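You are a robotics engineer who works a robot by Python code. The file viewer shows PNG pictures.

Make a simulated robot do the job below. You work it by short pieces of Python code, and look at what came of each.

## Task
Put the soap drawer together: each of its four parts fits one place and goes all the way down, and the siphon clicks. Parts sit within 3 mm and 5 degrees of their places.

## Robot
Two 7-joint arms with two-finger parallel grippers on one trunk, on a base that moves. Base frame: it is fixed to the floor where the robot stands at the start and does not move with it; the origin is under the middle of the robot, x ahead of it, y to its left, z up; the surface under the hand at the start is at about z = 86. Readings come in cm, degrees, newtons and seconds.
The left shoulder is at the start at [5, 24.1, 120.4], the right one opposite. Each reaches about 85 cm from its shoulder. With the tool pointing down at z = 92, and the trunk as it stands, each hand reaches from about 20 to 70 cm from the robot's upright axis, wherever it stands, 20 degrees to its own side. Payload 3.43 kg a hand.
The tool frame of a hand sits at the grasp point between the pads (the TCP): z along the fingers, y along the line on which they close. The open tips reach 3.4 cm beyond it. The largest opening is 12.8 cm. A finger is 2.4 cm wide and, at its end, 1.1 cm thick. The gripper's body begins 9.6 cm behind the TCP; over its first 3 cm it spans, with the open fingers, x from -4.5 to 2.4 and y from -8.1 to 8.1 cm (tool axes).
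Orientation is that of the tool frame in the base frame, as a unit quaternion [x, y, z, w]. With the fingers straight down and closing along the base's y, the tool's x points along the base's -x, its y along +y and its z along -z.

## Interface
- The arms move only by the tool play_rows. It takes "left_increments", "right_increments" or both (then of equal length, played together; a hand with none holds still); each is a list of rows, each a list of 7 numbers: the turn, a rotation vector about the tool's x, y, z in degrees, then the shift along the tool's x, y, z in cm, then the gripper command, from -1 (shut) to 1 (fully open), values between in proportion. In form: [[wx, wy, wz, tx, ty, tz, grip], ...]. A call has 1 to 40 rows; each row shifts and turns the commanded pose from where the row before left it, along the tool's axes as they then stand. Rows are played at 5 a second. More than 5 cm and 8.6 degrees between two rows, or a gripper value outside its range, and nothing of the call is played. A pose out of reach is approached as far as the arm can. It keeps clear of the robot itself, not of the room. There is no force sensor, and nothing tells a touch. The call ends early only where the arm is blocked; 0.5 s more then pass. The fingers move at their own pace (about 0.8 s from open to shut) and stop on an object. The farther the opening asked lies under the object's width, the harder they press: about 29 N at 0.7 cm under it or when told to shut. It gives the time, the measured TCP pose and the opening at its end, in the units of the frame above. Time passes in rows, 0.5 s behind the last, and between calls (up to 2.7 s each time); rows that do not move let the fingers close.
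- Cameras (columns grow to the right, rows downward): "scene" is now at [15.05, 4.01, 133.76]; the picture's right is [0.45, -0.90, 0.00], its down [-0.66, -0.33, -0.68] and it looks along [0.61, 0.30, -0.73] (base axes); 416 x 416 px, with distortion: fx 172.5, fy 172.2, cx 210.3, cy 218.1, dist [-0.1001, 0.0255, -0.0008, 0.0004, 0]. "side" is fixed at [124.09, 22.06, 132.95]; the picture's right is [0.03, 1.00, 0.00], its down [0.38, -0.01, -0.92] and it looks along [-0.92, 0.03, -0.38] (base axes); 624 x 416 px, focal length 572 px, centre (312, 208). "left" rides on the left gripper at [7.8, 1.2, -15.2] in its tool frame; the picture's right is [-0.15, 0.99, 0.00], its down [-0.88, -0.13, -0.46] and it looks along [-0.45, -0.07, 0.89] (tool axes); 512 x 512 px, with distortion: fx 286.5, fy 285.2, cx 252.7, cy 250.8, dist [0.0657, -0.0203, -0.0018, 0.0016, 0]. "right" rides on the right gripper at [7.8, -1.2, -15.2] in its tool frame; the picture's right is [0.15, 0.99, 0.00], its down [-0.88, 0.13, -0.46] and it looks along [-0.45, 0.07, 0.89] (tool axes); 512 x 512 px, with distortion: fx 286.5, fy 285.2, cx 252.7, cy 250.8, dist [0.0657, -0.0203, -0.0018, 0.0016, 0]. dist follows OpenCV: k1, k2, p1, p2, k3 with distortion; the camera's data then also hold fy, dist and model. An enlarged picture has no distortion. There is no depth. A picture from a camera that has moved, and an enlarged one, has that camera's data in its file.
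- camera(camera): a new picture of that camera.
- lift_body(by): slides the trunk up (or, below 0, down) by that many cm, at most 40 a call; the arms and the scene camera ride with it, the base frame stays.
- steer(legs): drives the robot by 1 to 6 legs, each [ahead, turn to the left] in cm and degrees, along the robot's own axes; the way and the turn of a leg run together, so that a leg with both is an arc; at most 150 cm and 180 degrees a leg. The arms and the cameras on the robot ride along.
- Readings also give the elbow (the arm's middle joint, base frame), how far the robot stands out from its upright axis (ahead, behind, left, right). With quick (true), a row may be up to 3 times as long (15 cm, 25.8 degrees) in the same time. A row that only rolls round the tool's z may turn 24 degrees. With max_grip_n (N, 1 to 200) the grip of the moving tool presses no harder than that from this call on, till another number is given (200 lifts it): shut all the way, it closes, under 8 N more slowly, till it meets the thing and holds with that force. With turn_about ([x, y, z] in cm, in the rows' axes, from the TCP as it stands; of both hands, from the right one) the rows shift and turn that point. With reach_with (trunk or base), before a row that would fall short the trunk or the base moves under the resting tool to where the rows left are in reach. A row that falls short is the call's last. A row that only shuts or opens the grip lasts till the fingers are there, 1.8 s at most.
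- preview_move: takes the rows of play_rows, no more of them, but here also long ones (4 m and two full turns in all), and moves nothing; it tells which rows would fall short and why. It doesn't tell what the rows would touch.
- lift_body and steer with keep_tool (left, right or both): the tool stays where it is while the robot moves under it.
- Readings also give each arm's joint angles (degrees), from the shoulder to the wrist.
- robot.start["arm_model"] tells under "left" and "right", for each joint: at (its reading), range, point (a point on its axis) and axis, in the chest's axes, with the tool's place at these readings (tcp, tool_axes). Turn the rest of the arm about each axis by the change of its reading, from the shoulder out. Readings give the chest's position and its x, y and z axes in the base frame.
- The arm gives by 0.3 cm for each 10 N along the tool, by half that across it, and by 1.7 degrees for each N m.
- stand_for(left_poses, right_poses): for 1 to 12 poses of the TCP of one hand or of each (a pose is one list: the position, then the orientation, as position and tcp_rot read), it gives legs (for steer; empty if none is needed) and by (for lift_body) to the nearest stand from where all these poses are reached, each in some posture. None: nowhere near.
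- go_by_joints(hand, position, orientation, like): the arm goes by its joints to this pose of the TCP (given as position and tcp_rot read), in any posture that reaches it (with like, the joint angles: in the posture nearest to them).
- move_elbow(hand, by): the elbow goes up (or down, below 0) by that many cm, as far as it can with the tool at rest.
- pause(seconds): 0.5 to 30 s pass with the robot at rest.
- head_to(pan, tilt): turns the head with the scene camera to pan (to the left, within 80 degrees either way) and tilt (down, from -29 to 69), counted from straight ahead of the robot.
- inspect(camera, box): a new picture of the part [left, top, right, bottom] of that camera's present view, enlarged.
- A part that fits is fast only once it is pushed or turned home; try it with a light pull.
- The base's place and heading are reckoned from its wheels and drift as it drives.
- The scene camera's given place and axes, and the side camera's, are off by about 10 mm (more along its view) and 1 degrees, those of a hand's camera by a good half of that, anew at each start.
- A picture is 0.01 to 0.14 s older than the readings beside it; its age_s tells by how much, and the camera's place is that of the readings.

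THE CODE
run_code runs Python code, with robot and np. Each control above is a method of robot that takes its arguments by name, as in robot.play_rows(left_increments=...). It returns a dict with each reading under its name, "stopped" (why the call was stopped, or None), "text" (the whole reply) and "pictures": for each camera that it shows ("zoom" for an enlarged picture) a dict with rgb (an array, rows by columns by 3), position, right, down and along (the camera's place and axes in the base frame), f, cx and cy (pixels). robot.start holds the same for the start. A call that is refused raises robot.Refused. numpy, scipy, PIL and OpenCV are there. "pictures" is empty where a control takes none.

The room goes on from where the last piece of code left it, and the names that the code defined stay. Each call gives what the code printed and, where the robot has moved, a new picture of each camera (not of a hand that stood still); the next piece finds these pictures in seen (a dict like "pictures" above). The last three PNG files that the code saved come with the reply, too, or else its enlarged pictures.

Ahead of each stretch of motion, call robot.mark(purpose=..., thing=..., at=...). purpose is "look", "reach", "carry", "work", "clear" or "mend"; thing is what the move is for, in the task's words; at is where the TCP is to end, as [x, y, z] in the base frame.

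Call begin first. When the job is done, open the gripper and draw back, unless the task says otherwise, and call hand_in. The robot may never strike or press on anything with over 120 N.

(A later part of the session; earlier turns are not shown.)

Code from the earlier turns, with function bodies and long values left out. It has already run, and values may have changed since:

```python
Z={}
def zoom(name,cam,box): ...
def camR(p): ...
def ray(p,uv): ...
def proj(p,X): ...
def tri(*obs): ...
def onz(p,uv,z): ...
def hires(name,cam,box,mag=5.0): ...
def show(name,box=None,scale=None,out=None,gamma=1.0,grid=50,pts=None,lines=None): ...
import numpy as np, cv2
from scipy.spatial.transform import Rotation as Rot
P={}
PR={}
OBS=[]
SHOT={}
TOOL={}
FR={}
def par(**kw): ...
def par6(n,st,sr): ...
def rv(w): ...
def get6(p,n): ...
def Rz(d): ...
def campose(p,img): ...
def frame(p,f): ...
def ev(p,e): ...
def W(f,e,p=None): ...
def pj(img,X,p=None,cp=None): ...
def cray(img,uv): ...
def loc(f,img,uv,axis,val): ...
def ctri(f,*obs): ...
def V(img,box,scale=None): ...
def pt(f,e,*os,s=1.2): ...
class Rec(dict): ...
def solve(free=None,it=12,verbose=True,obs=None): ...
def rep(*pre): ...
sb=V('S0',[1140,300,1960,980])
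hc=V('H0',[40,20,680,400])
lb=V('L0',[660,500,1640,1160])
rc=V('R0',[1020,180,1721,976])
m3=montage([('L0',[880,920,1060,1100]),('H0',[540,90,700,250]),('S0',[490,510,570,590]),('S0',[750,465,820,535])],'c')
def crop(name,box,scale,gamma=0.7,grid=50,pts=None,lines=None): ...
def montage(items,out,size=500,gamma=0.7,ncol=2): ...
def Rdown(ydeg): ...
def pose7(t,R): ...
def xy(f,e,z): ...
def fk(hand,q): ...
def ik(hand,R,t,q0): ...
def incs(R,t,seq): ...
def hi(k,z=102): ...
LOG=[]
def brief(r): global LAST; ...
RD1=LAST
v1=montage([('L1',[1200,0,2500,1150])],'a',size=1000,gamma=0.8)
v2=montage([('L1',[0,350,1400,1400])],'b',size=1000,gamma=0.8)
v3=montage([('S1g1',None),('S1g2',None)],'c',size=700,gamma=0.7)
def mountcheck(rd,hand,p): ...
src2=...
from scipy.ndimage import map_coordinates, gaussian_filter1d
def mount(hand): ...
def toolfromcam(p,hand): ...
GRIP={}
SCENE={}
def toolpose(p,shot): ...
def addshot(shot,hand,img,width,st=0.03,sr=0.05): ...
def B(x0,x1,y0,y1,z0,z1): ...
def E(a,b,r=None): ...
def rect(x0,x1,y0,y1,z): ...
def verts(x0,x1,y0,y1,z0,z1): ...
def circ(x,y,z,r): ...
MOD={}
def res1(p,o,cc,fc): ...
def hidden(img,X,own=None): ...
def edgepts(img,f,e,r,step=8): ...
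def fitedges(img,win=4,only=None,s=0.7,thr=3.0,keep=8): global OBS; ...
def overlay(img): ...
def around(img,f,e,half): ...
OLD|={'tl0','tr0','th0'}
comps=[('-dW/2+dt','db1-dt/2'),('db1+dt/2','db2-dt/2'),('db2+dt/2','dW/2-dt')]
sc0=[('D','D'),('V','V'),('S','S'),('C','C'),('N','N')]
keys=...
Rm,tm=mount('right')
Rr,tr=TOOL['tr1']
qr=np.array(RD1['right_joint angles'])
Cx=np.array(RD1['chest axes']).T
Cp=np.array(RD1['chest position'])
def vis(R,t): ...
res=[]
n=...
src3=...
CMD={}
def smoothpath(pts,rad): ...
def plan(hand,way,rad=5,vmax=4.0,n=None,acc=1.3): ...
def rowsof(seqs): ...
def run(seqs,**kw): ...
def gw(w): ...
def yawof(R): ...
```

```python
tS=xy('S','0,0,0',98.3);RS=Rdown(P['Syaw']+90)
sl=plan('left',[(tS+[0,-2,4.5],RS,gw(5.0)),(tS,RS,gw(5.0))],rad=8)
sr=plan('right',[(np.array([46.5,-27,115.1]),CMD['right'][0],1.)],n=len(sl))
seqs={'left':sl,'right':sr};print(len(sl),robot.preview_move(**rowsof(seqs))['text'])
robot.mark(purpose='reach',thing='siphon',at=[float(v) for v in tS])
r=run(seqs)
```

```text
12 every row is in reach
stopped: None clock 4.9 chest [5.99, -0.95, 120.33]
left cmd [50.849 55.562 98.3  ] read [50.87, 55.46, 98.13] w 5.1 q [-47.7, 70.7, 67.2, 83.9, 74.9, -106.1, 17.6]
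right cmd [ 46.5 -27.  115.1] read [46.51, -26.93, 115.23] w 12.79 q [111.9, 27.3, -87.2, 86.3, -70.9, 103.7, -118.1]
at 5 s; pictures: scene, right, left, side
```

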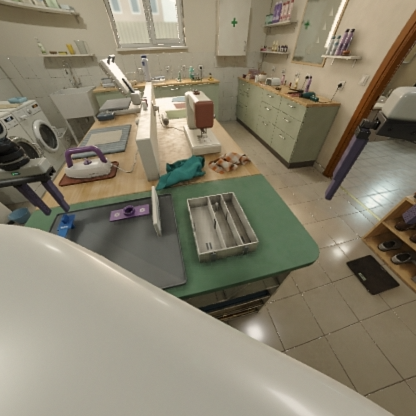

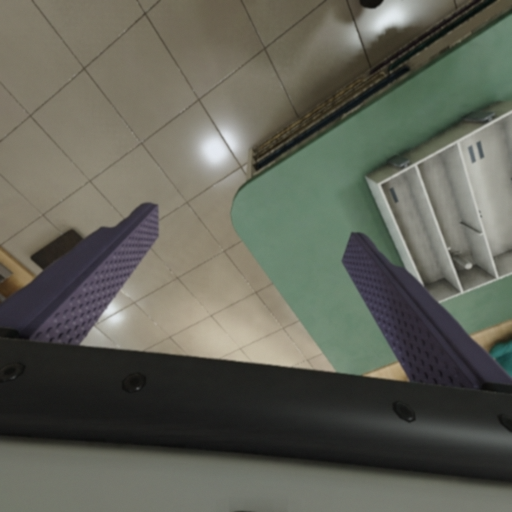

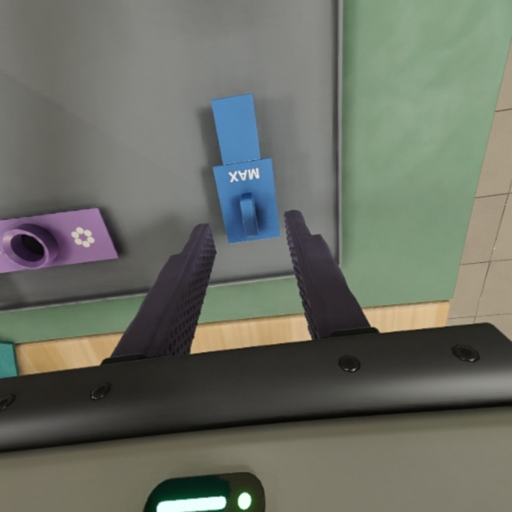

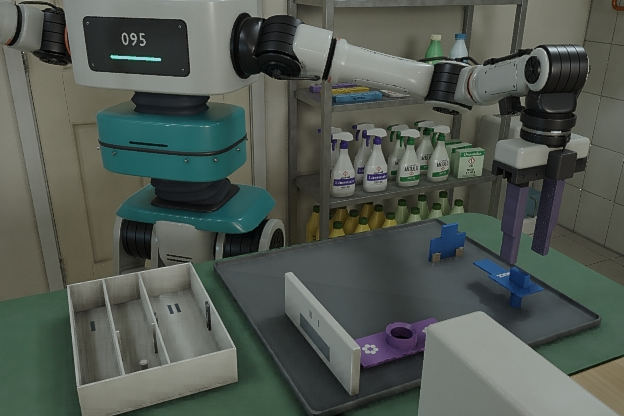

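```python
hires('L2','left',[0,85,320,285],mag=6)
hires('R2','right',[360,95,512,305],mag=6)
hires('S2','side',[465,215,565,315],mag=6)
addshot('tl2','left','L2',5.1,st=0.06);addshot('tr2','right','R2',12.8,st=0.06)
def errs(shot,hand='left'):
    R1,t1=toolpose(P,shot);R,t,g=CMD[hand];print(shot,'given-cmd',TOOL[shot][1]-t,'fit-cmd',t1-t,'rot',Rot.from_matrix(R1@R.T).as_rotvec(degrees=True))
errs('tl2');errs('tr2','right');mountcheck(LAST,'left',Z['L2'])
for i in ['L2','R2','S2']: SCENE[i]=sc0+[('tl2','hand'),('tr2','hand')]
v1=montage([('L2',[1000,0,1950,1100],overlay('L2'))],'a',size=1000,gamma=0.8)
v2=montage([('S2',None,overlay('S2'))],'b',size=1000,gamma=0.7)
v3=montage([('R2',None,overlay('R2'))],'c',size=1000,gamma=0.8)
```

```text
L2 15 (1200, 1899, 3) 1732
R2 6 (1260, 901, 3) 1751
S2 2 (598, 627, 3) 3413
tl2 given-cmd [ 0.055  0.061 -0.178] fit-cmd [ 0.055  0.061 -0.178] rot [-0.157  0.17  -0.316]
tr2 given-cmd [0.034 0.105 0.125] fit-cmd [0.034 0.105 0.125] rot [ 0.096 -0.091  0.036]
left [  7.713   1.303 -15.193] [-81.625  27.244 179.973] | fk [  7.721   1.232 -15.212] [-81.545  27.145 179.993]
at 5 s; pictures: a.png, b.png, c.png
```

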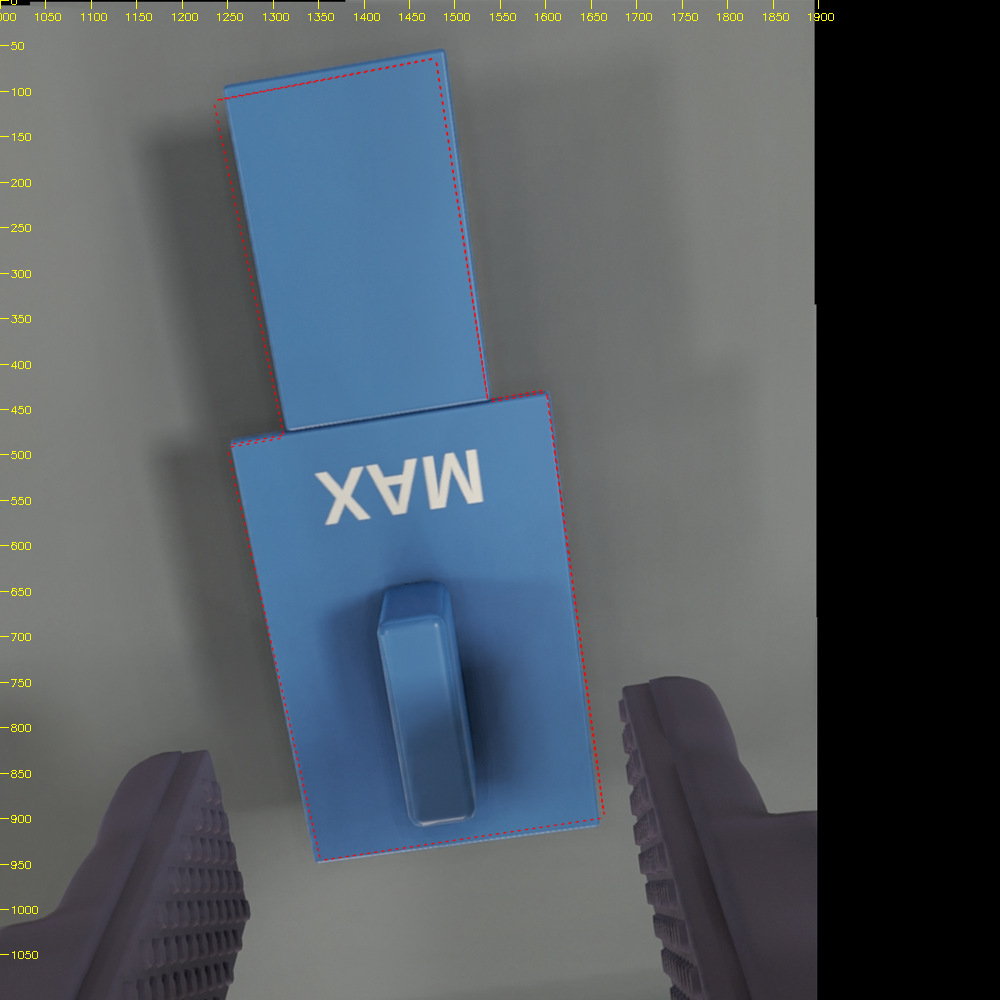

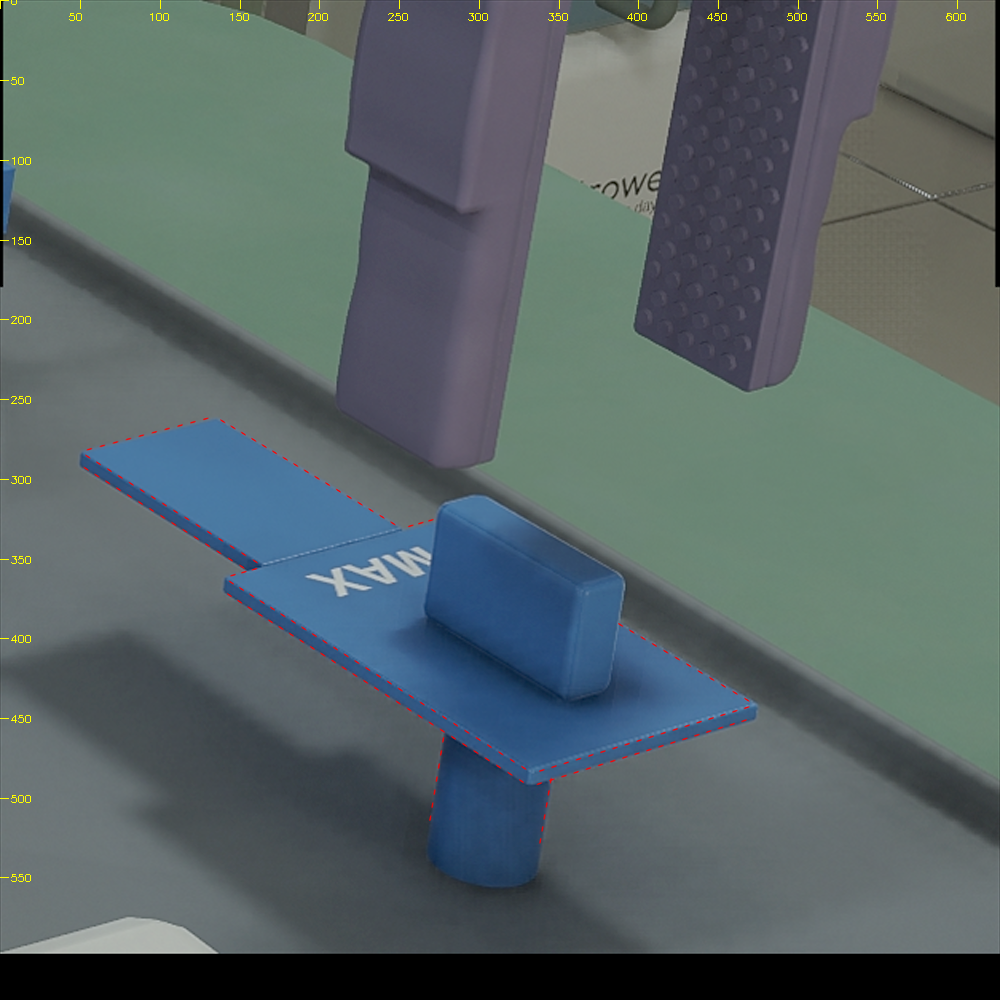

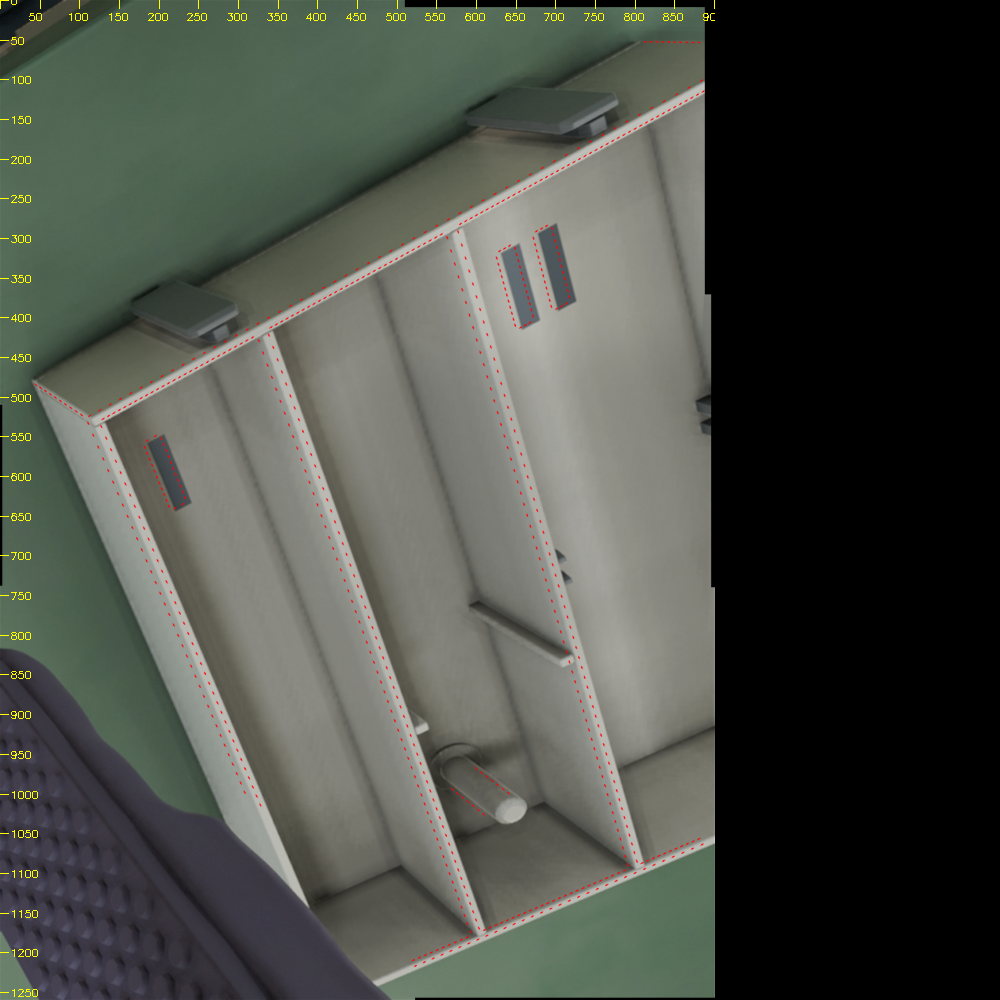

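```python
def fingers(shot,img_pts,s=2):
    w=GRIP[shot]
    for (sx,sy),os in img_pts.items(): pt(shot,f'{sx}*fx,{sy}*(fy+{w/2-6.4:.3f}),fz',*os,s=s)
pt('S','sa0,-sw/2,sH',v1(224,89),s=2.5);pt('S','sa0,sw/2,sH',v1(444,52),s=2.5);pt('S','sa2,-sW/2,sH',v1(317,862),s=2.5);pt('S','sa2,sW/2,sH',v1(601,824),s=2.5);pt('S','sa1,sW/2,sH',v1(547,395),s=2.5);pt('S','sa1,-sW/2,sH',v1(230,443),s=2.5)
pt('S','sta0,-stw/2,sth',v1(376,631),s=5);pt('S','sta0,stw/2,sth',v1(444,622),s=5);pt('S','sta1,-stw/2,sth',v1(411,828),s=5);pt('S','sta1,stw/2,sth',v1(476,819),s=5)
fingers('tl2',{(1,1):[v1(623,687),v2(633,329)],(1,-1):[v1(209,750)],(-1,1):[v2(750,391)],(-1,-1):[v2(494,460)]},s=2.5)
pt('D','0,-dW/2,dH',v3(92,420),s=2);pt('D','dpa,dpb,dph',v3(512,811),s=2);pt('D','dt,db1,dH',v3(269,333),s=2);pt('D','dt,db2,dH',v3(458,231),s=2);pt('D','dL-dt,db2,dH',v3(639,866),s=2)
pt('D','dra,db2-dt/2-drw,drh',v3(567,660),s=2);pt('D','dra,db1+dt/2+drw,drh',v3(421,727),s=2)
solve(verbose=False)
for w in (5,3):
    print([fitedges(i,win=w) for i in ['L2','R2','S2']]);solve(verbose=w==3)
for i in SCENE: fitedges(i,win=3)
solve()
rep('left','right','side','tl','tr','D','d','T','S','sa','sH','sw','sW','st','f');errs('tl2')
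R1,t1=toolpose(P,'tl2');print('tube in tool',(W('S','0,0,sH')-t1)@R1,'yaw tool',yawof(R1))
montage([('L2',[1000,0,1950,1100],overlay('L2')),('L2',[0,600,800,1200],overlay('L2'))],'a',size=800,gamma=0.8);
```

```text
[11, 29, 13]
[9, 29, 13]
rms 0.43634603062293065 n 5764
   4.4 H0 V [[vt/2,vw/2,vH],[vt/2,vW/2,vH]] [-3.1 -3.1]
   2.9 L0 D 0,dW/2,dH [-2.4 -4.3]
   2.6 H1 D [[0,dW/2,0.5],[0,dW/2,dH]] [-0.9 -1.6]
   2.5 H1 S [[sa2,-sW/2,sH],[sa2,sW/2,sH]] [2.3 2.2]
   2.5 L2 S sa2,sW/2,sH [ 4.1 -7.6]
   2.4 L1 N [[nt/2+kd,kb0+1*kb-kw,kh],[nt/2+kd,kb0+1*kb+kw,kh]] [ 2.2 -0.5]
rms 0.3808103592928773 n 5703
   2.9 L0 D 0,dW/2,dH [-2.4 -4.3]
   2.8 L2 S sa0,-sw/2,sH [-3.8  9.2]
   2.7 H1 D [[0,dW/2,0.5],[0,dW/2,dH]] [-1.  -1.7]
   2.5 L1 N [[nt/2+kd,kb0+1*kb-kw,kh],[nt/2+kd,kb0+1*kb+kw,kh]] [ 2.2 -0.4]
   2.5 H1 S [[sa2,-sW/2,sH],[sa2,sW/2,sH]] [2.3 2.2]
   2.4 L0 S sa0,sw/2,sH [2.7 3.1]
left_tx=0.473(0.02) left_rx=0.334(0.05) left_ty=-0.097(0.05) left_ry=-0.739(0.04) left_tz=-0.049(0.09) left_rz=0.515(0.05)
right_tx=-0.070(0.02) right_rx=0.039(0.04) right_ty=-0.322(0.05) right_ry=-0.031(0.04) right_tz=0.418(0.09) right_rz=-0.086(0.05)
side_tx=-1.011(0.07) side_rx=0.153(0.02) side_ty=-0.006(0.10) side_ry=0.966(0.04) side_tz=-0.399(0.09) side_rz=-0.192(0.02)
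tl0_tx=0.134(0.04) tl0_rx=-0.024(0.04) tl0_ty=0.055(0.04) tl0_ry=0.020(0.04) tl0_tz=0.051(0.03) tl0_rz=0.063(0.04) tl1_tx=-0.034(0.03) tl1_rx=-0.021(0.04) tl1_ty=-0.055(0.03) tl1_ry=-0.034(0.04) tl1_tz=0.014(0.03) tl1_rz=0.058(0.03) tl2_tx=-0.004(0.05) tl2_rx=0.048(0.04) tl2_ty=-0.024(0.05) tl2_ry=0.023(0.05) tl2_tz=-0.036(0.04) tl2_rz=-0.099(0.03)
tr0_tx=-0.051(0.04) tr0_rx=-0.004(0.04) tr0_ty=0.008(0.04) tr0_ry=-0.019(0.04) tr0_tz=-0.057(0.03) tr0_rz=-0.055(0.04) tr1_tx=-0.016(0.03) tr1_rx=-0.024(0.04) tr1_ty=0.065(0.03) tr1_ry=-0.042(0.04) tr1_tz=-0.019(0.03) tr1_rz=0.011(0.03) tr2_tx=-0.018(0.04) tr2_rx=0.028(0.04) tr2_ty=-0.057(0.04) tr2_ry=0.057(0.04) tr2_tz=0.045(0.04) tr2_rz=0.042(0.03)
Dx=47.837(0.03) Dy=-2.545(0.03) Dz=86.083(0.11) Dyaw=21.680(0.05)
dL=23.989(0.02) dW=17.994(0.02) dH=4.897(0.05) dt=0.286(0.00) db1=-4.050(0.00) db2=1.052(0.00) dfl=0.367(0.05) dpa=20.492(0.02) dpb=-1.512(0.01) dph=3.640(0.06) dra=14.755(0.02) drw=0.214(0.01) drh=4.894(0.05) drift_tx=0.040(0.05) drift_rx=0.000(0.02) drift_ty=0.082(0.05) drift_ry=-0.005(0.02) drift_tz=-0.008(0.02) drift_rz=-0.449(0.03) dpr=0.499(0.00) dpr2=0.400(-1.00)
Tz=86.452(0.12)
Sx=50.868(0.05) Sy=55.548(0.05) Syaw=23.808(0.07)
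sa0=-8.407(0.02) sa1=-3.984(0.01) sa2=2.697(0.01)
sH=3.608(0.07)
sw=2.961(0.01)
sW=4.710(0.01)
st=0.233(0.01) sta0=-1.553(0.04) sta1=1.472(0.04) stw=0.949(0.06) sth=5.726(0.08) str_=0.840(0.00)
fx=1.172(0.01) fy=6.485(0.01) fz=3.363(0.09)
tl2 given-cmd [ 0.055  0.061 -0.178] fit-cmd [ 0.068  0.04  -0.142] rot [-0.21   0.172 -0.217]
tube in tool [ 0.032 -0.012  8.097] yaw tool 113.9666877534362
at 5 s; pictures: a.png
```

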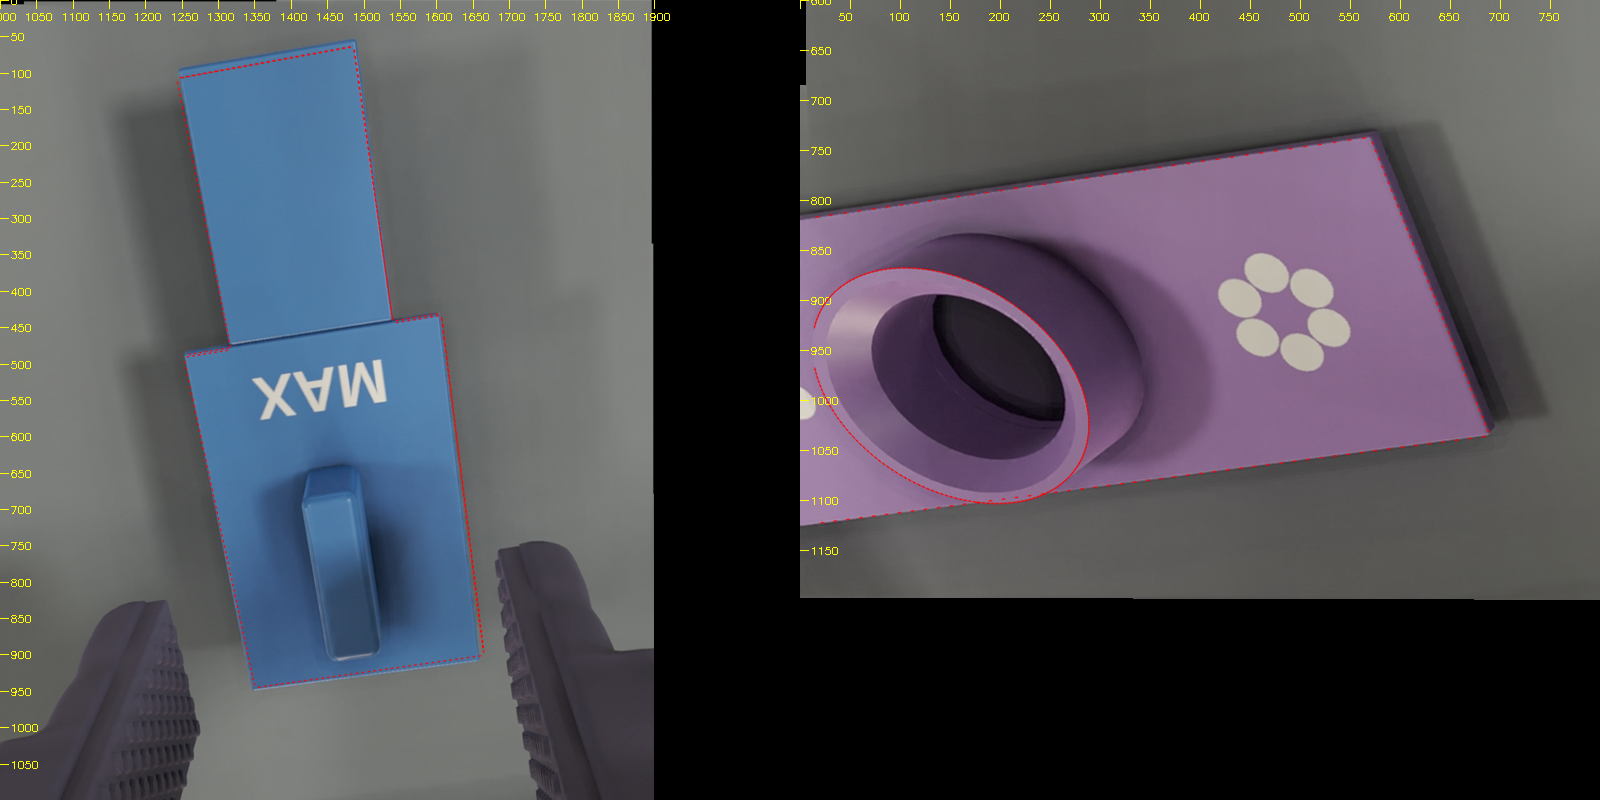

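```python
v4=montage([('L2',[1220,30,1520,130]),('L2',[1230,400,1630,520]),('L2',[1320,850,1700,980]),('S2',[200,380,500,580])],'a',size=700,gamma=0.8)
for xy_ in [(224,89),(444,52),(230,443),(547,395),(317,862),(601,824)]: print(loc('S',*v1(*xy_),2,P['sH']))
```

```text
[-8.496 -1.413  3.608]
[-8.462  1.522  3.608]
[-4.028 -2.332  3.608]
[-3.976  2.289  3.608]
[ 2.744 -2.387  3.608]
[2.78  2.284 3.608]
at 5 s; pictures: a.png
```

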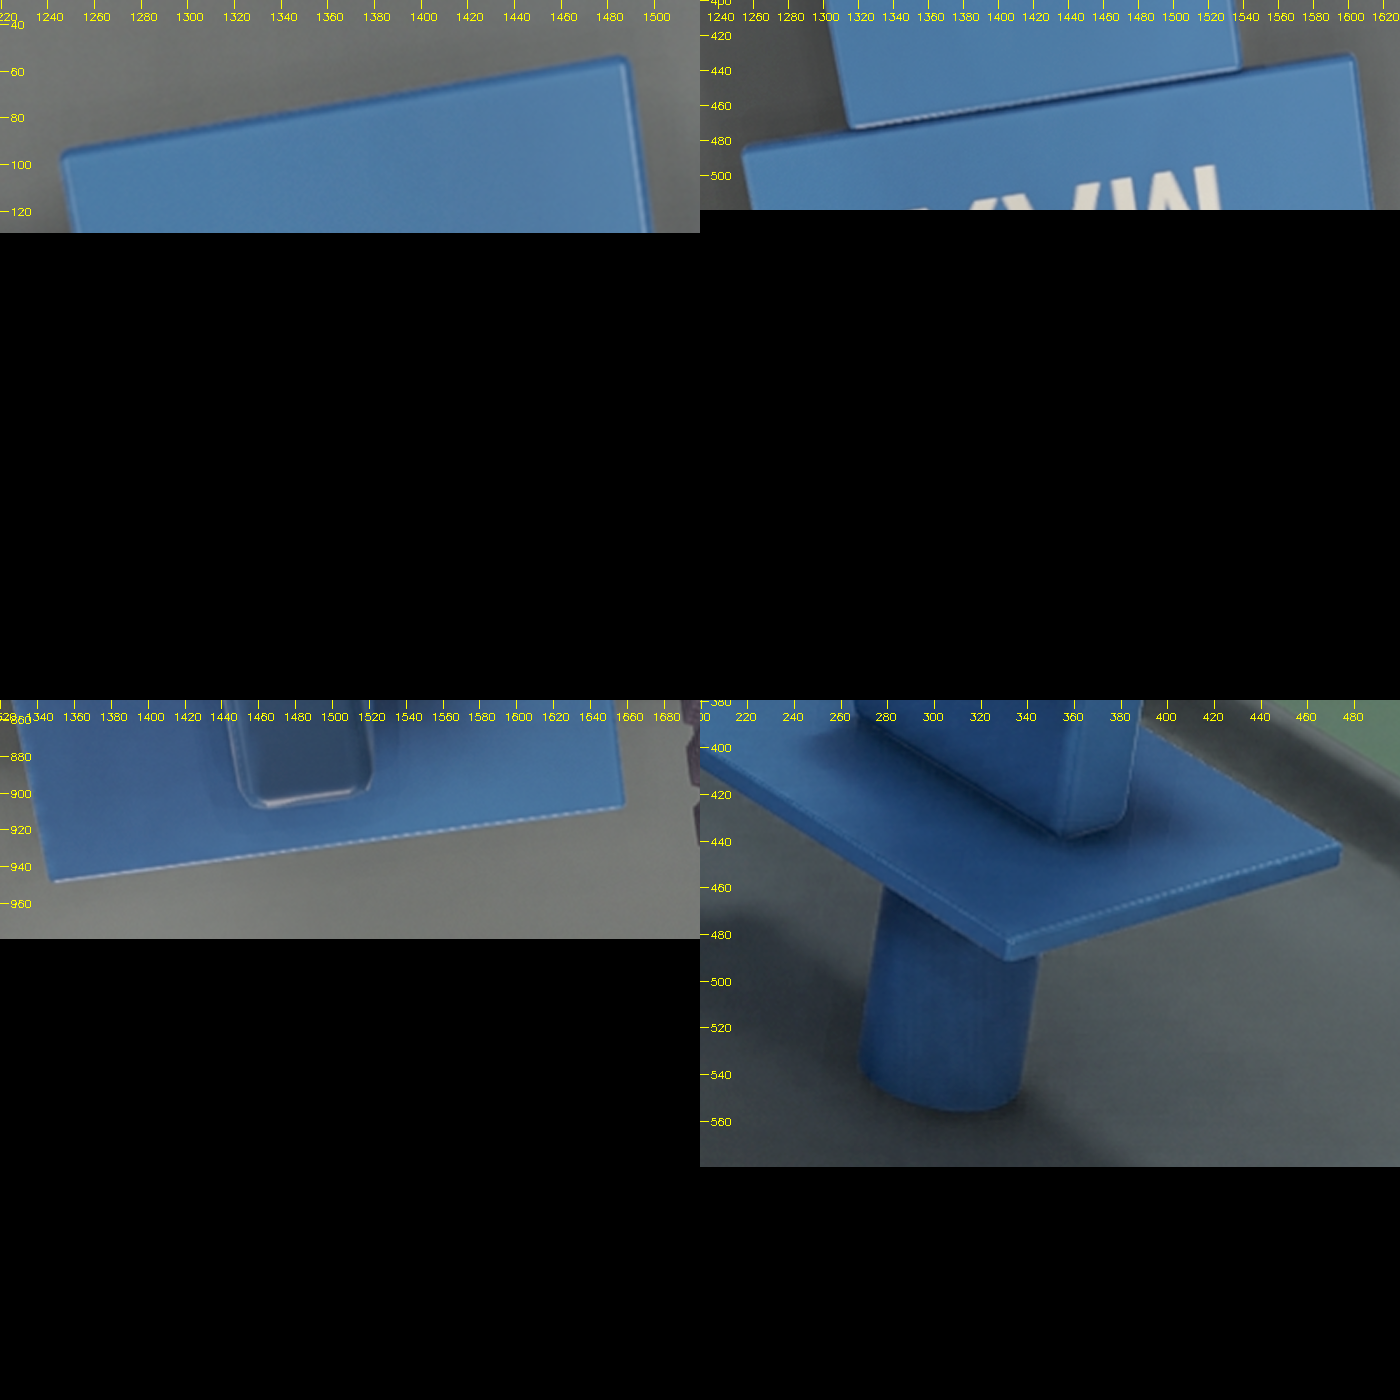

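```python
src4=r'''
SKIP=[None]
def hidden(img,X,own=None):
    c=campose(P,img)[1];h=np.zeros(len(X),bool);bs=[]
    for f,m in SCENE[img]:
        if m=='hand':
            w=GRIP[f]/2;bs+=[(f,np.array(b)) for b in ([[-1.35,w-.15,-10],[1.35,w+1.35,3.5]],[[-1.35,-w-1.35,-10],[1.35,-w+.15,3.5]],[[-1.4,w,-10],[1.4,w+1.9,-0.8]],[[-1.4,-w-1.9,-10],[1.4,-w,-0.8]],[[-4.5,-8.3,-20],[2.65,8.3,-9.4]])]
        else: bs+=[(f,ev(P,b)+np.array([[.025],[-.025]])*(1 if f==own else -3)) for b in MOD[m]['boxes'] if not(f==own and b==SKIP[0])]
    for f,b in bs:
        R,t=frame(P,f);o=(c-t)@R;d=(X-t)@R-o;d[np.abs(d)<1e-9]=1e-9
        t0=(b[0]-o)/d;t1=(b[1]-o)/d;tn=np.minimum(t0,t1).max(1);tf=np.maximum(t0,t1).min(1)
        h|=(tn<tf)&(tn<0.9995)&(tf>0)
    return h
def modeledges(img,f,m):
    out=[(e,r,None) for e,r in MOD[m]['edges']]
    R,t=frame(P,f);c=(campose(P,img)[1]-t)@R
    for bx,r,ok in MOD[m].get('rboxes',[]):
        ex=[[f'({bx[2*k]})+{r}',f'({bx[2*k+1]})-{r}'] for k in range(3)];val=ev(P,B(*bx)).T
        for k in range(3):
            i,j=[q for q in range(3) if q!=k]
            for si in (0,1):
                for sj in (0,1):
                    fi=(c[i]-val[i,si])*(2*si-1)>0;fj=(c[j]-val[j,sj])*(2*sj-1)>0
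                    if fi==fj or not ok({i:si,j:sj}): continue
                    a=[None]*3;b=[None]*3;a[i]=b[i]=ex[i][si];a[j]=b[j]=ex[j][sj];a[k],b[k]=ex[k]
                    e=E(','.join(a),','.join(b))[0];X=ev(P,e);n=np.cross(X[0]-c,X[1]-X[0]);o=np.zeros(3);o[i]=2*si-1;o[j]=2*sj-1
                    out.append((e,('+' if n@o>0 else '-')+str(r),B(*bx)))
    return out
'''
s=src2[src2.index('def fitedges'):src2.index('def around')].replace("for e,r in MOD[m]['edges']:\n            q=edgepts(img,f,e,r)","for e,r,SKIP[0] in modeledges(img,f,m):\n            q=edgepts(img,f,e,r)")
exec(src4+s);open('ba4.py','w').write(src4+s)
def setmod(m,rb,edges=[],extra=[]): MOD[m]=dict(rboxes=rb,boxes=[B(*b[0]) for b in rb]+extra,edges=edges)
par(er=(0.05,0.01),tr=(0.15,0.04),vr=(0.09,0.03),stw=(1.0,0.2),sta0=(-1.6,0.3),sta1=(1.6,0.3))
setmod('S',[(('sa1','sa2','-sW/2','sW/2','sH-st','sH'),'er',lambda s:s.get(0)!=0),(('sa0','sa1','-sw/2','sw/2','sH-st','sH'),'er',lambda s:s.get(0)!=1),(('sta0','sta1','-stw/2','stw/2','sH','sth'),'tr',lambda s:s.get(2)!=0)],
   [E('0,0,0.3','0,0,sH-0.3',s+'str_') for s in '+-'])
setmod('V',[(('-vt/2','vt/2','-vW/2','vW/2',0.3,'vH'),'er',lambda s:s.get(2)!=0),(('-vtt/2','vtt/2','-vw/2','vw/2','vH','vh'),'vr',lambda s:s.get(2)!=0)])
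setmod('N',[(('-nt/2','nt/2','-nW/2','nW/2',0,'nH'),'nr',lambda s:s.get(2)!=0)],MOD['N']['edges'],MOD['N']['boxes'][1:])
for o in OBS:
    if o['f'] in('S','V','N') and not o.get('auto'): o['s']=max(o['s'],3)
OBS[:]=[o for o in OBS if not(o.get('auto') and o['f']=='S')]
solve(verbose=False)
for w in (6,4,3):
    for i in SCENE: fitedges(i,win=w if i[0]!='H' else 2,only=['S','V','N'])
    solve(verbose=w==3)
rep('left','tl2','T','S','sa','sH','sw','sW','st','V','v','N','n','k','er')
R1,t1=toolpose(P,'tl2');print('tube in tool',(W('S','0,0,sH')-t1)@R1,'yaw tool',yawof(R1));errs('tl2')
montage([('L2',[1000,0,1950,1100],overlay('L2')),('S2',None,overlay('S2'))],'a',size=800,gamma=0.8);
```

```text
rms 0.3716058106990285 n 6072
   3.1 L0 V [[(-vtt/2)+vr,(vw/2)-vr,(vH)+vr],[(-vtt/2)+vr,(vw/2)-vr,(vh) [1.9 2.2]
   2.9 L0 D 0,dW/2,dH [-2.6 -4.2]
   2.6 L0 V -vtt/2,-vw/2,vh [  2.4 -10.8]
   2.6 H1 D [[0,dW/2,0.5],[0,dW/2,dH]] [-0.9 -1.6]
   2.4 L2 S sa0,-sw/2,sH [-1.5 10. ]
   2.3 L2 S sa0,sw/2,sH [-3.2  9.2]
left_tx=0.474(0.02) left_rx=0.316(0.05) left_ty=-0.100(0.05) left_ry=-0.743(0.04) left_tz=-0.054(0.09) left_rz=0.536(0.05)
tl2_tx=-0.007(0.05) tl2_rx=0.040(0.04) tl2_ty=-0.009(0.05) tl2_ry=0.035(0.05) tl2_tz=-0.063(0.03) tl2_rz=-0.054(0.04)
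Tz=86.474(0.12)
Sx=50.899(0.05) Sy=55.521(0.05) Syaw=23.330(0.06)
sa0=-8.398(0.02) sa1=-4.018(0.03) sa2=2.748(0.01)
sH=3.614(0.07)
sw=2.924(0.01)
sW=4.694(0.01)
st=0.238(0.01) sta0=-1.595(0.01) sta1=1.476(0.01) stw=0.976(0.01) sth=5.722(0.07) str_=0.840(0.00)
Vx=35.422(0.04) Vy=48.936(0.05) Vyaw=22.880(0.12)
vW=7.332(0.02) vH=4.343(0.07) vt=0.365(0.02) vw=2.942(0.02) vh=6.490(0.07) vtt=0.703(0.02) vr=0.100(0.03)
Nx=61.115(0.03) Ny=24.931(0.03) Nyaw=113.332(0.05)
nW=20.021(0.03) nH=6.742(0.07) nt=1.204(0.01) nr=0.309(0.03)
kb=4.999(0.01) kw=1.041(0.00) kd=0.662(0.01) kh=4.751(0.07) kb0=-0.002(0.01)
er=0.043(0.01)
tube in tool [ 0.016 -0.066  8.097] yaw tool 113.92245318720082
tl2 given-cmd [ 0.055  0.061 -0.178] fit-cmd [ 0.065  0.056 -0.115] rot [-0.208  0.186 -0.262]
at 5 s; pictures: a.png
```

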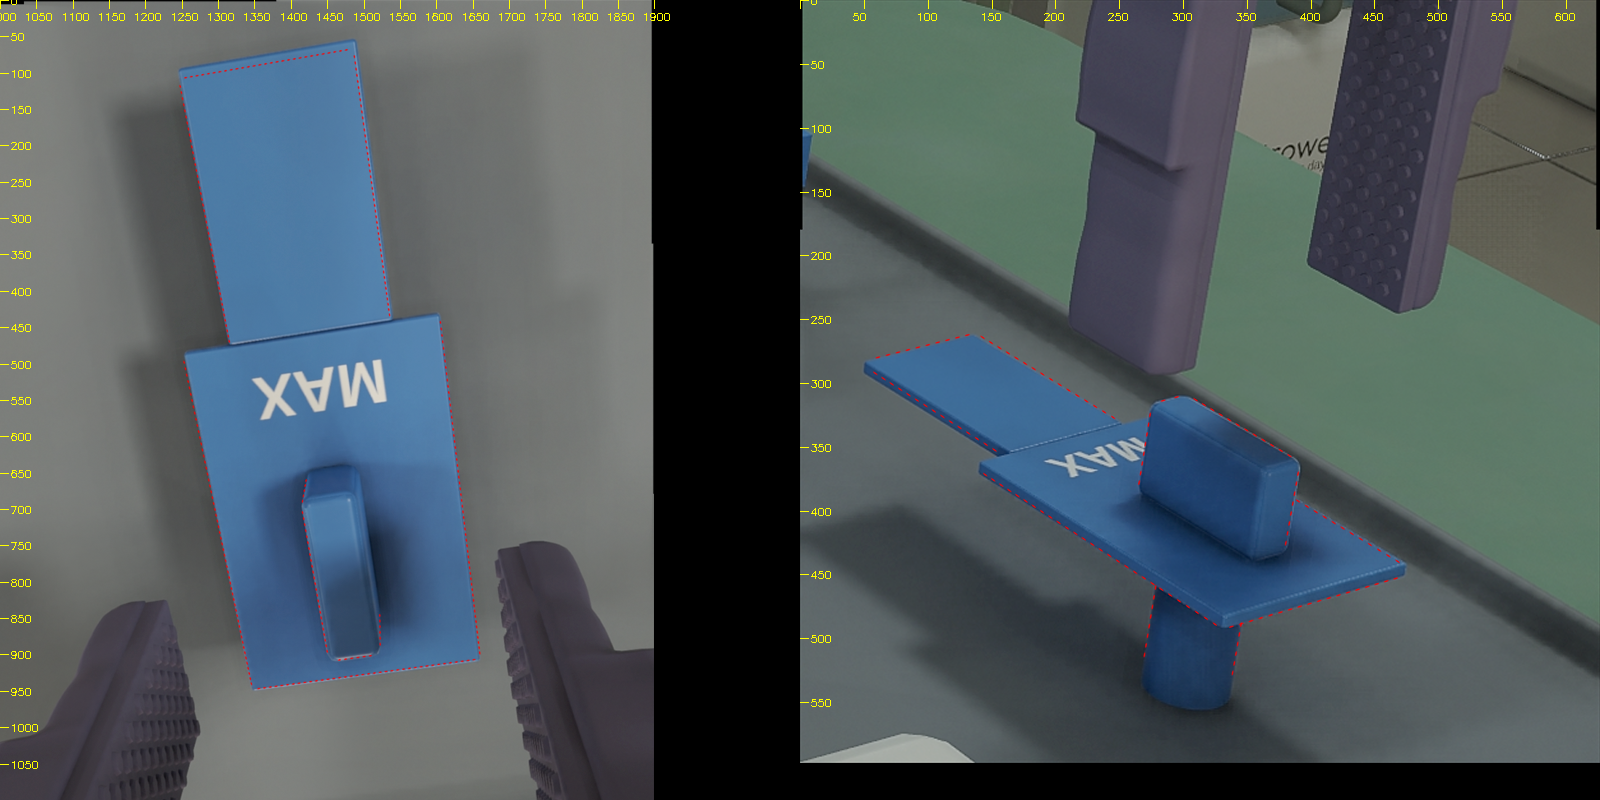

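```python
OBS[:]=[o for o in OBS if not(o.get('auto') and o['f']=='S' and o['img']!='L2')]
P.update(sa0=-8.52,sw=3.0,st=0.26)
fitedges('L2',win=5,only=['S']);solve(verbose=False);rep('S','sa','sH','sw','sW','st')
montage([('L2',[1000,0,1950,1100],overlay('L2')),('S2',[30,230,500,580],overlay('S2'))],'a',size=800,gamma=0.8)
for w in (2.5,2.5):
    for i in ['L2','S2','S0']: fitedges(i,win=w,only=['S'])
    solve(verbose=False)
rep('left','tl2','T','S','sa','sH','sw','sW','st','er')
R1,t1=toolpose(P,'tl2');print('tube in tool',(W('S','0,0,sH')-t1)@R1,'yaw tool',yawof(R1));errs('tl2')
montage([('L2',[1000,0,1950,1100],overlay('L2')),('S2',[30,230,500,580],overlay('S2'))],'b',size=800,gamma=0.8);
```

```text
Sx=50.964(0.10) Sy=55.525(0.06) Syaw=23.088(0.07)
sa0=-8.549(0.10) sa1=-4.070(0.10) sa2=2.702(0.10)
sH=3.550(0.08)
sw=2.957(0.01)
sW=4.672(0.02)
st=0.178(0.07) sta0=-1.633(0.10) sta1=1.422(0.10) stw=0.976(0.01) sth=5.697(0.08) str_=0.840(0.00)
left_tx=0.477(0.02) left_rx=0.287(0.05) left_ty=-0.113(0.05) left_ry=-0.753(0.04) left_tz=-0.037(0.09) left_rz=0.554(0.04)
tl2_tx=-0.014(0.04) tl2_rx=0.044(0.04) tl2_ty=-0.023(0.05) tl2_ry=0.013(0.05) tl2_tz=-0.043(0.04) tl2_rz=-0.007(0.04)
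Tz=86.494(0.12)
Sx=50.921(0.04) Sy=55.510(0.05) Syaw=23.105(0.05)
sa0=-8.502(0.02) sa1=-4.021(0.03) sa2=2.700(0.02)
sH=3.549(0.07)
sw=2.960(0.01)
sW=4.683(0.01)
st=0.178(0.02) sta0=-1.613(0.02) sta1=1.507(0.02) stw=0.967(0.01) sth=5.745(0.07) str_=0.840(0.00)
er=0.045(0.01)
tube in tool [ 0.011 -0.07   8.123] yaw tool 113.87475632327491
tl2 given-cmd [ 0.055  0.061 -0.178] fit-cmd [ 0.077  0.045 -0.135] rot [-0.202  0.164 -0.309]
at 5 s; pictures: a.png, b.png
```

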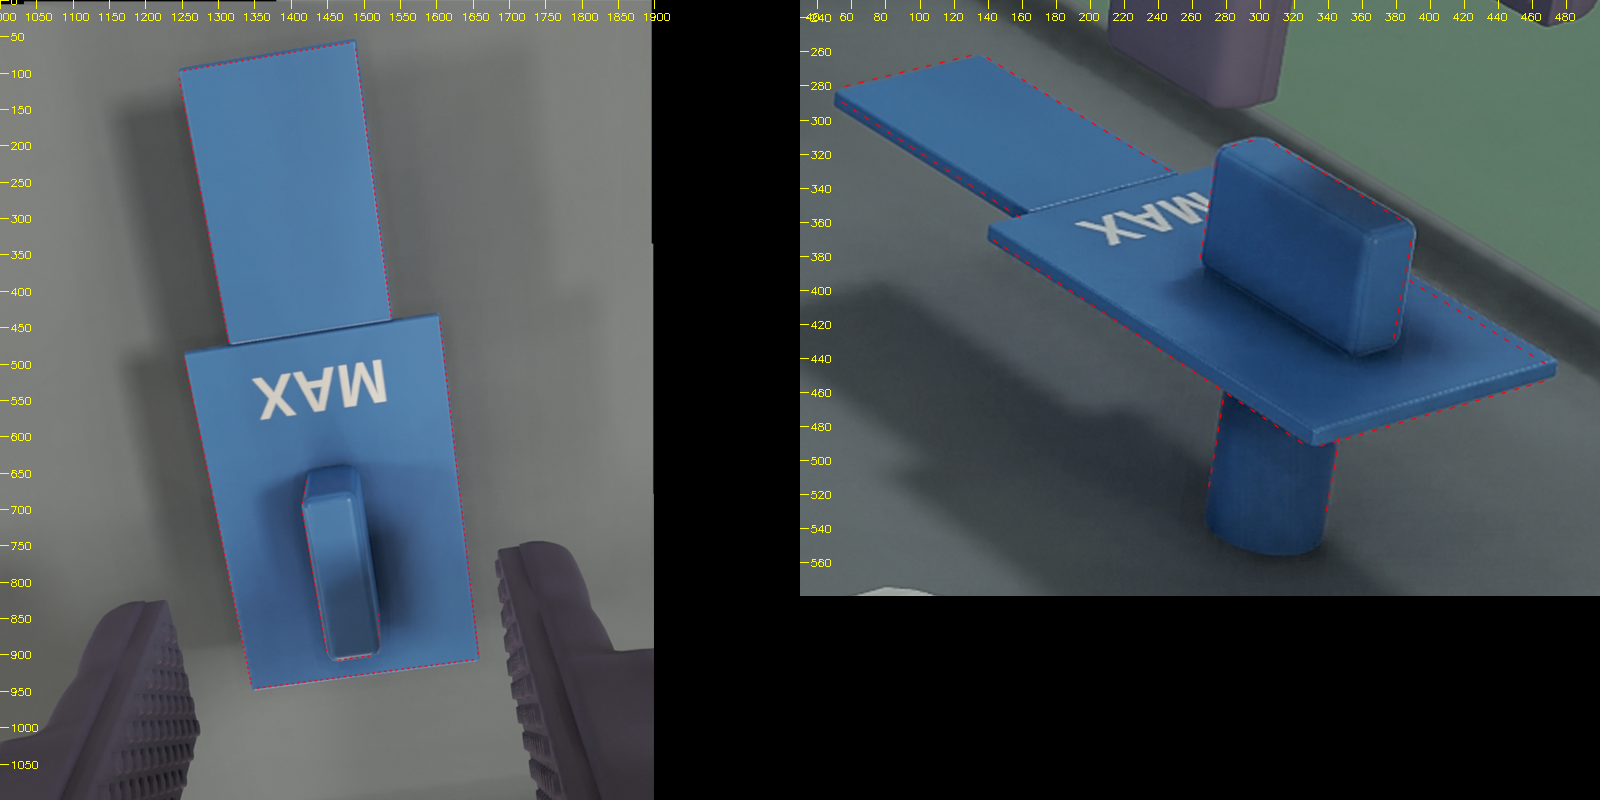

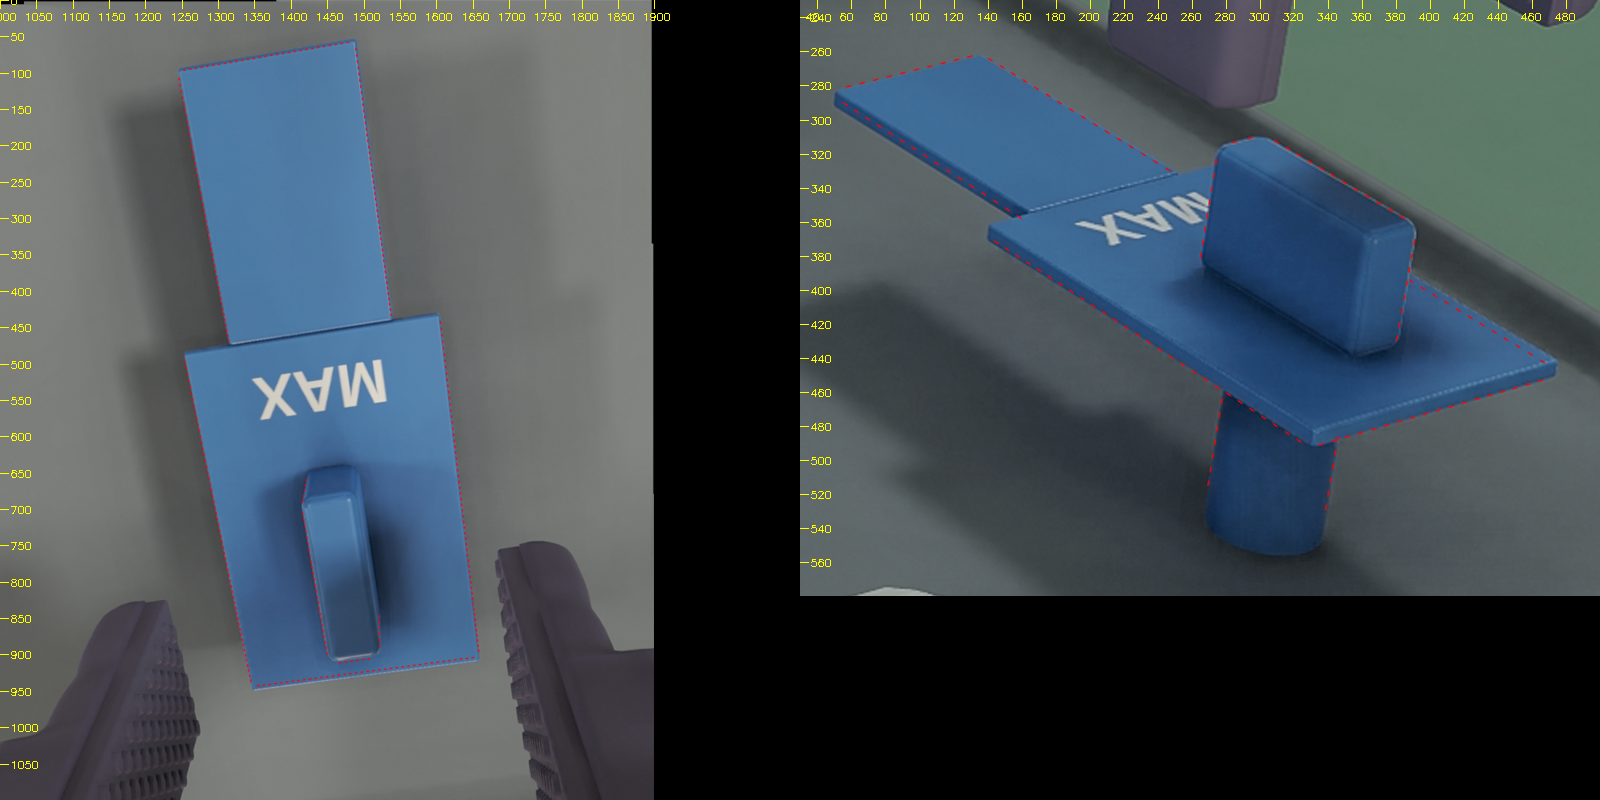

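```python
par(Srx=(0,1.),Sry=(0,2.),Vrx=(0,0.2),Vry=(0,2.),Nry=(0,1.))
FR['S']=lambda p:(Rz(p['Syaw'])@rv(np.radians([p['Srx'],p['Sry'],0])),np.array([p['Sx'],p['Sy'],p['Tz']]))
FR['V']=lambda p:(Rz(p['Vyaw'])@rv(np.radians([p['Vrx'],p['Vry'],0])),np.array([p['Vx'],p['Vy'],p['Tz']]))
FR['N']=lambda p:(Rz(p['Nyaw'])@rv(np.radians([0,p['Nry'],0])),np.array([p['Nx'],p['Ny'],p['Tz']]))
OBS[:]=[o for o in OBS if not(o.get('auto') and o['f']=='S' and o['img']!='L2')]
P.update(Sry=-1.,st=0.25);PR['st']=(0.25,0.02)
for o in OBS:
    if o['f']=='S' and not o.get('auto') and o['img']=='S0' and 'sH' in o['e']: o['s']=1.2
solve(verbose=False);rep('S','sa','sH','sw','sW','st')
for w in (2.5,2.5,2.5):
    for i in ['L2','S2','S0','L0','H0','L1']: fitedges(i,win=w,only=['S','V','N'])
    solve(verbose=False)
rep('left','tl2','T','S','sa','sH','sw','sW','st','er','V','v','N','n')
R1,t1=toolpose(P,'tl2');print('tab in tool',(W('S','0,0,sH+1')-t1)@R1,'yaw tool',yawof(R1));errs('tl2')
montage([('L2',[1000,0,1950,1100],overlay('L2')),('S2',[30,230,500,580],overlay('S2'))],'b',size=800,gamma=0.8);
```

```text
Sx=50.969(0.10) Sy=55.536(0.06) Syaw=23.164(0.08) Srx=0.042(0.21) Sry=-1.023(0.18)
sa0=-8.520(0.10) sa1=-4.046(0.10) sa2=2.724(0.10)
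sH=3.552(0.07)
sw=2.967(0.01)
sW=4.663(0.02)
st=0.244(0.02) sta0=-1.561(0.10) sta1=1.497(0.10) stw=0.979(0.01) sth=5.644(0.08) str_=0.840(0.00)
left_tx=0.478(0.02) left_rx=0.354(0.05) left_ty=-0.088(0.05) left_ry=-0.749(0.04) left_tz=-0.056(0.09) left_rz=0.545(0.05)
tl2_tx=-0.007(0.05) tl2_rx=0.013(0.04) tl2_ty=-0.022(0.05) tl2_ry=-0.004(0.05) tl2_tz=-0.042(0.04) tl2_rz=-0.039(0.04)
Tz=86.525(0.12)
Sx=50.908(0.05) Sy=55.535(0.05) Syaw=23.200(0.06) Srx=0.249(0.12) Sry=-0.916(0.07)
sa0=-8.462(0.02) sa1=-3.986(0.02) sa2=2.797(0.02)
sH=3.597(0.07)
sw=2.962(0.01)
sW=4.664(0.01)
st=0.268(0.01) sta0=-1.538(0.02) sta1=1.578(0.02) stw=0.964(0.01) sth=5.704(0.07) str_=0.838(0.00)
er=0.034(0.01)
Vx=35.258(0.05) Vy=48.863(0.05) Vyaw=22.900(0.12) Vrx=0.214(0.10) Vry=2.549(0.18)
vW=7.287(0.02) vH=4.288(0.07) vt=0.380(0.02) vw=3.144(0.02) vh=6.497(0.07) vtt=0.518(0.03) vr=0.080(0.03)
Nx=61.102(0.03) Ny=24.944(0.03) Nyaw=113.358(0.05) Nry=-0.023(0.08)
nW=20.003(0.03) nH=6.679(0.07) nt=1.198(0.01) nr=0.289(0.03)
tab in tool [ 0.086 -0.068  7.042] yaw tool 113.90670917560635
tl2 given-cmd [ 0.055  0.061 -0.178] fit-cmd [ 0.07   0.043 -0.136] rot [-0.167  0.162 -0.277]
at 5 s; pictures: b.png
```

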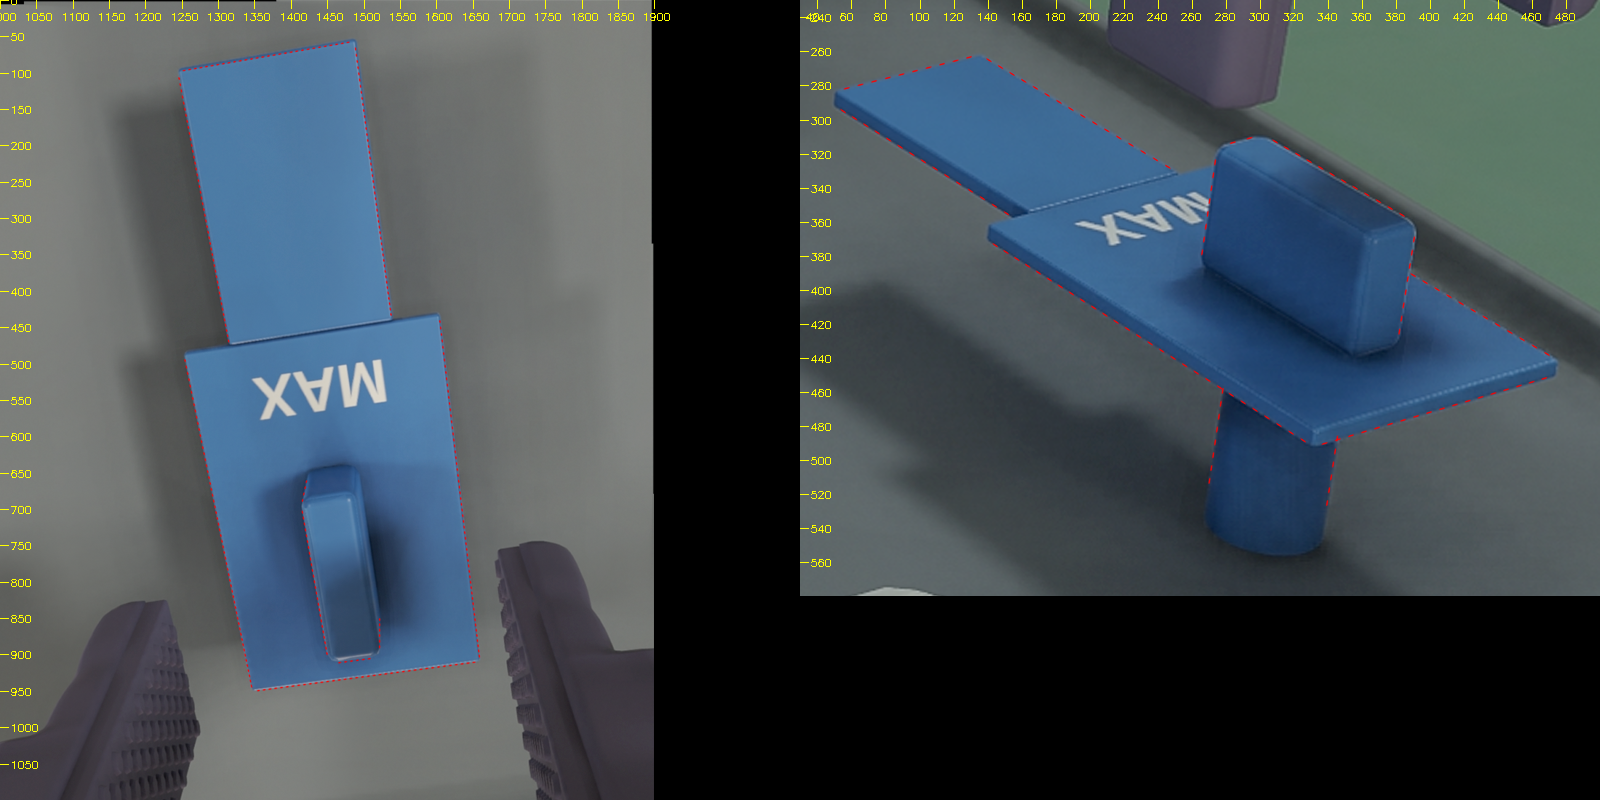

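```python
def aim(shot,Rd,td,hand='left'):
    """commanded pose that brings the fitted tool of this shot to (Rd,td)"""
    R1,t1=toolpose(P,shot);R,t,g=CMD[hand]
    return t+(td-t1),Rd@R1.T@R
Rs,ts=frame(P,'S')
t,R=aim('tl2',Rs@Rdown(90),W('S','0,0,sH+0.25+3.38'))
print(t)
seq=plan('left',[(t,R,gw(2.6))],vmax=1.8,acc=0.8)
seq+= [(R,t,-1.)]
print(len(seq))
robot.mark(purpose='reach',thing='siphon',at=[float(v) for v in t])
r=run({'left':seq})
```

```text
[50.744 55.417 93.888]
6
stopped: None clock 6.9 chest [5.97, -0.94, 120.38]
left cmd [50.744 55.417 93.888] read [50.84, 55.32, 93.85] w 0.87 q [-49.3, 68.0, 62.0, 86.0, 74.3, -98.3, 18.5]
at 7 s; pictures: scene, left, side
```

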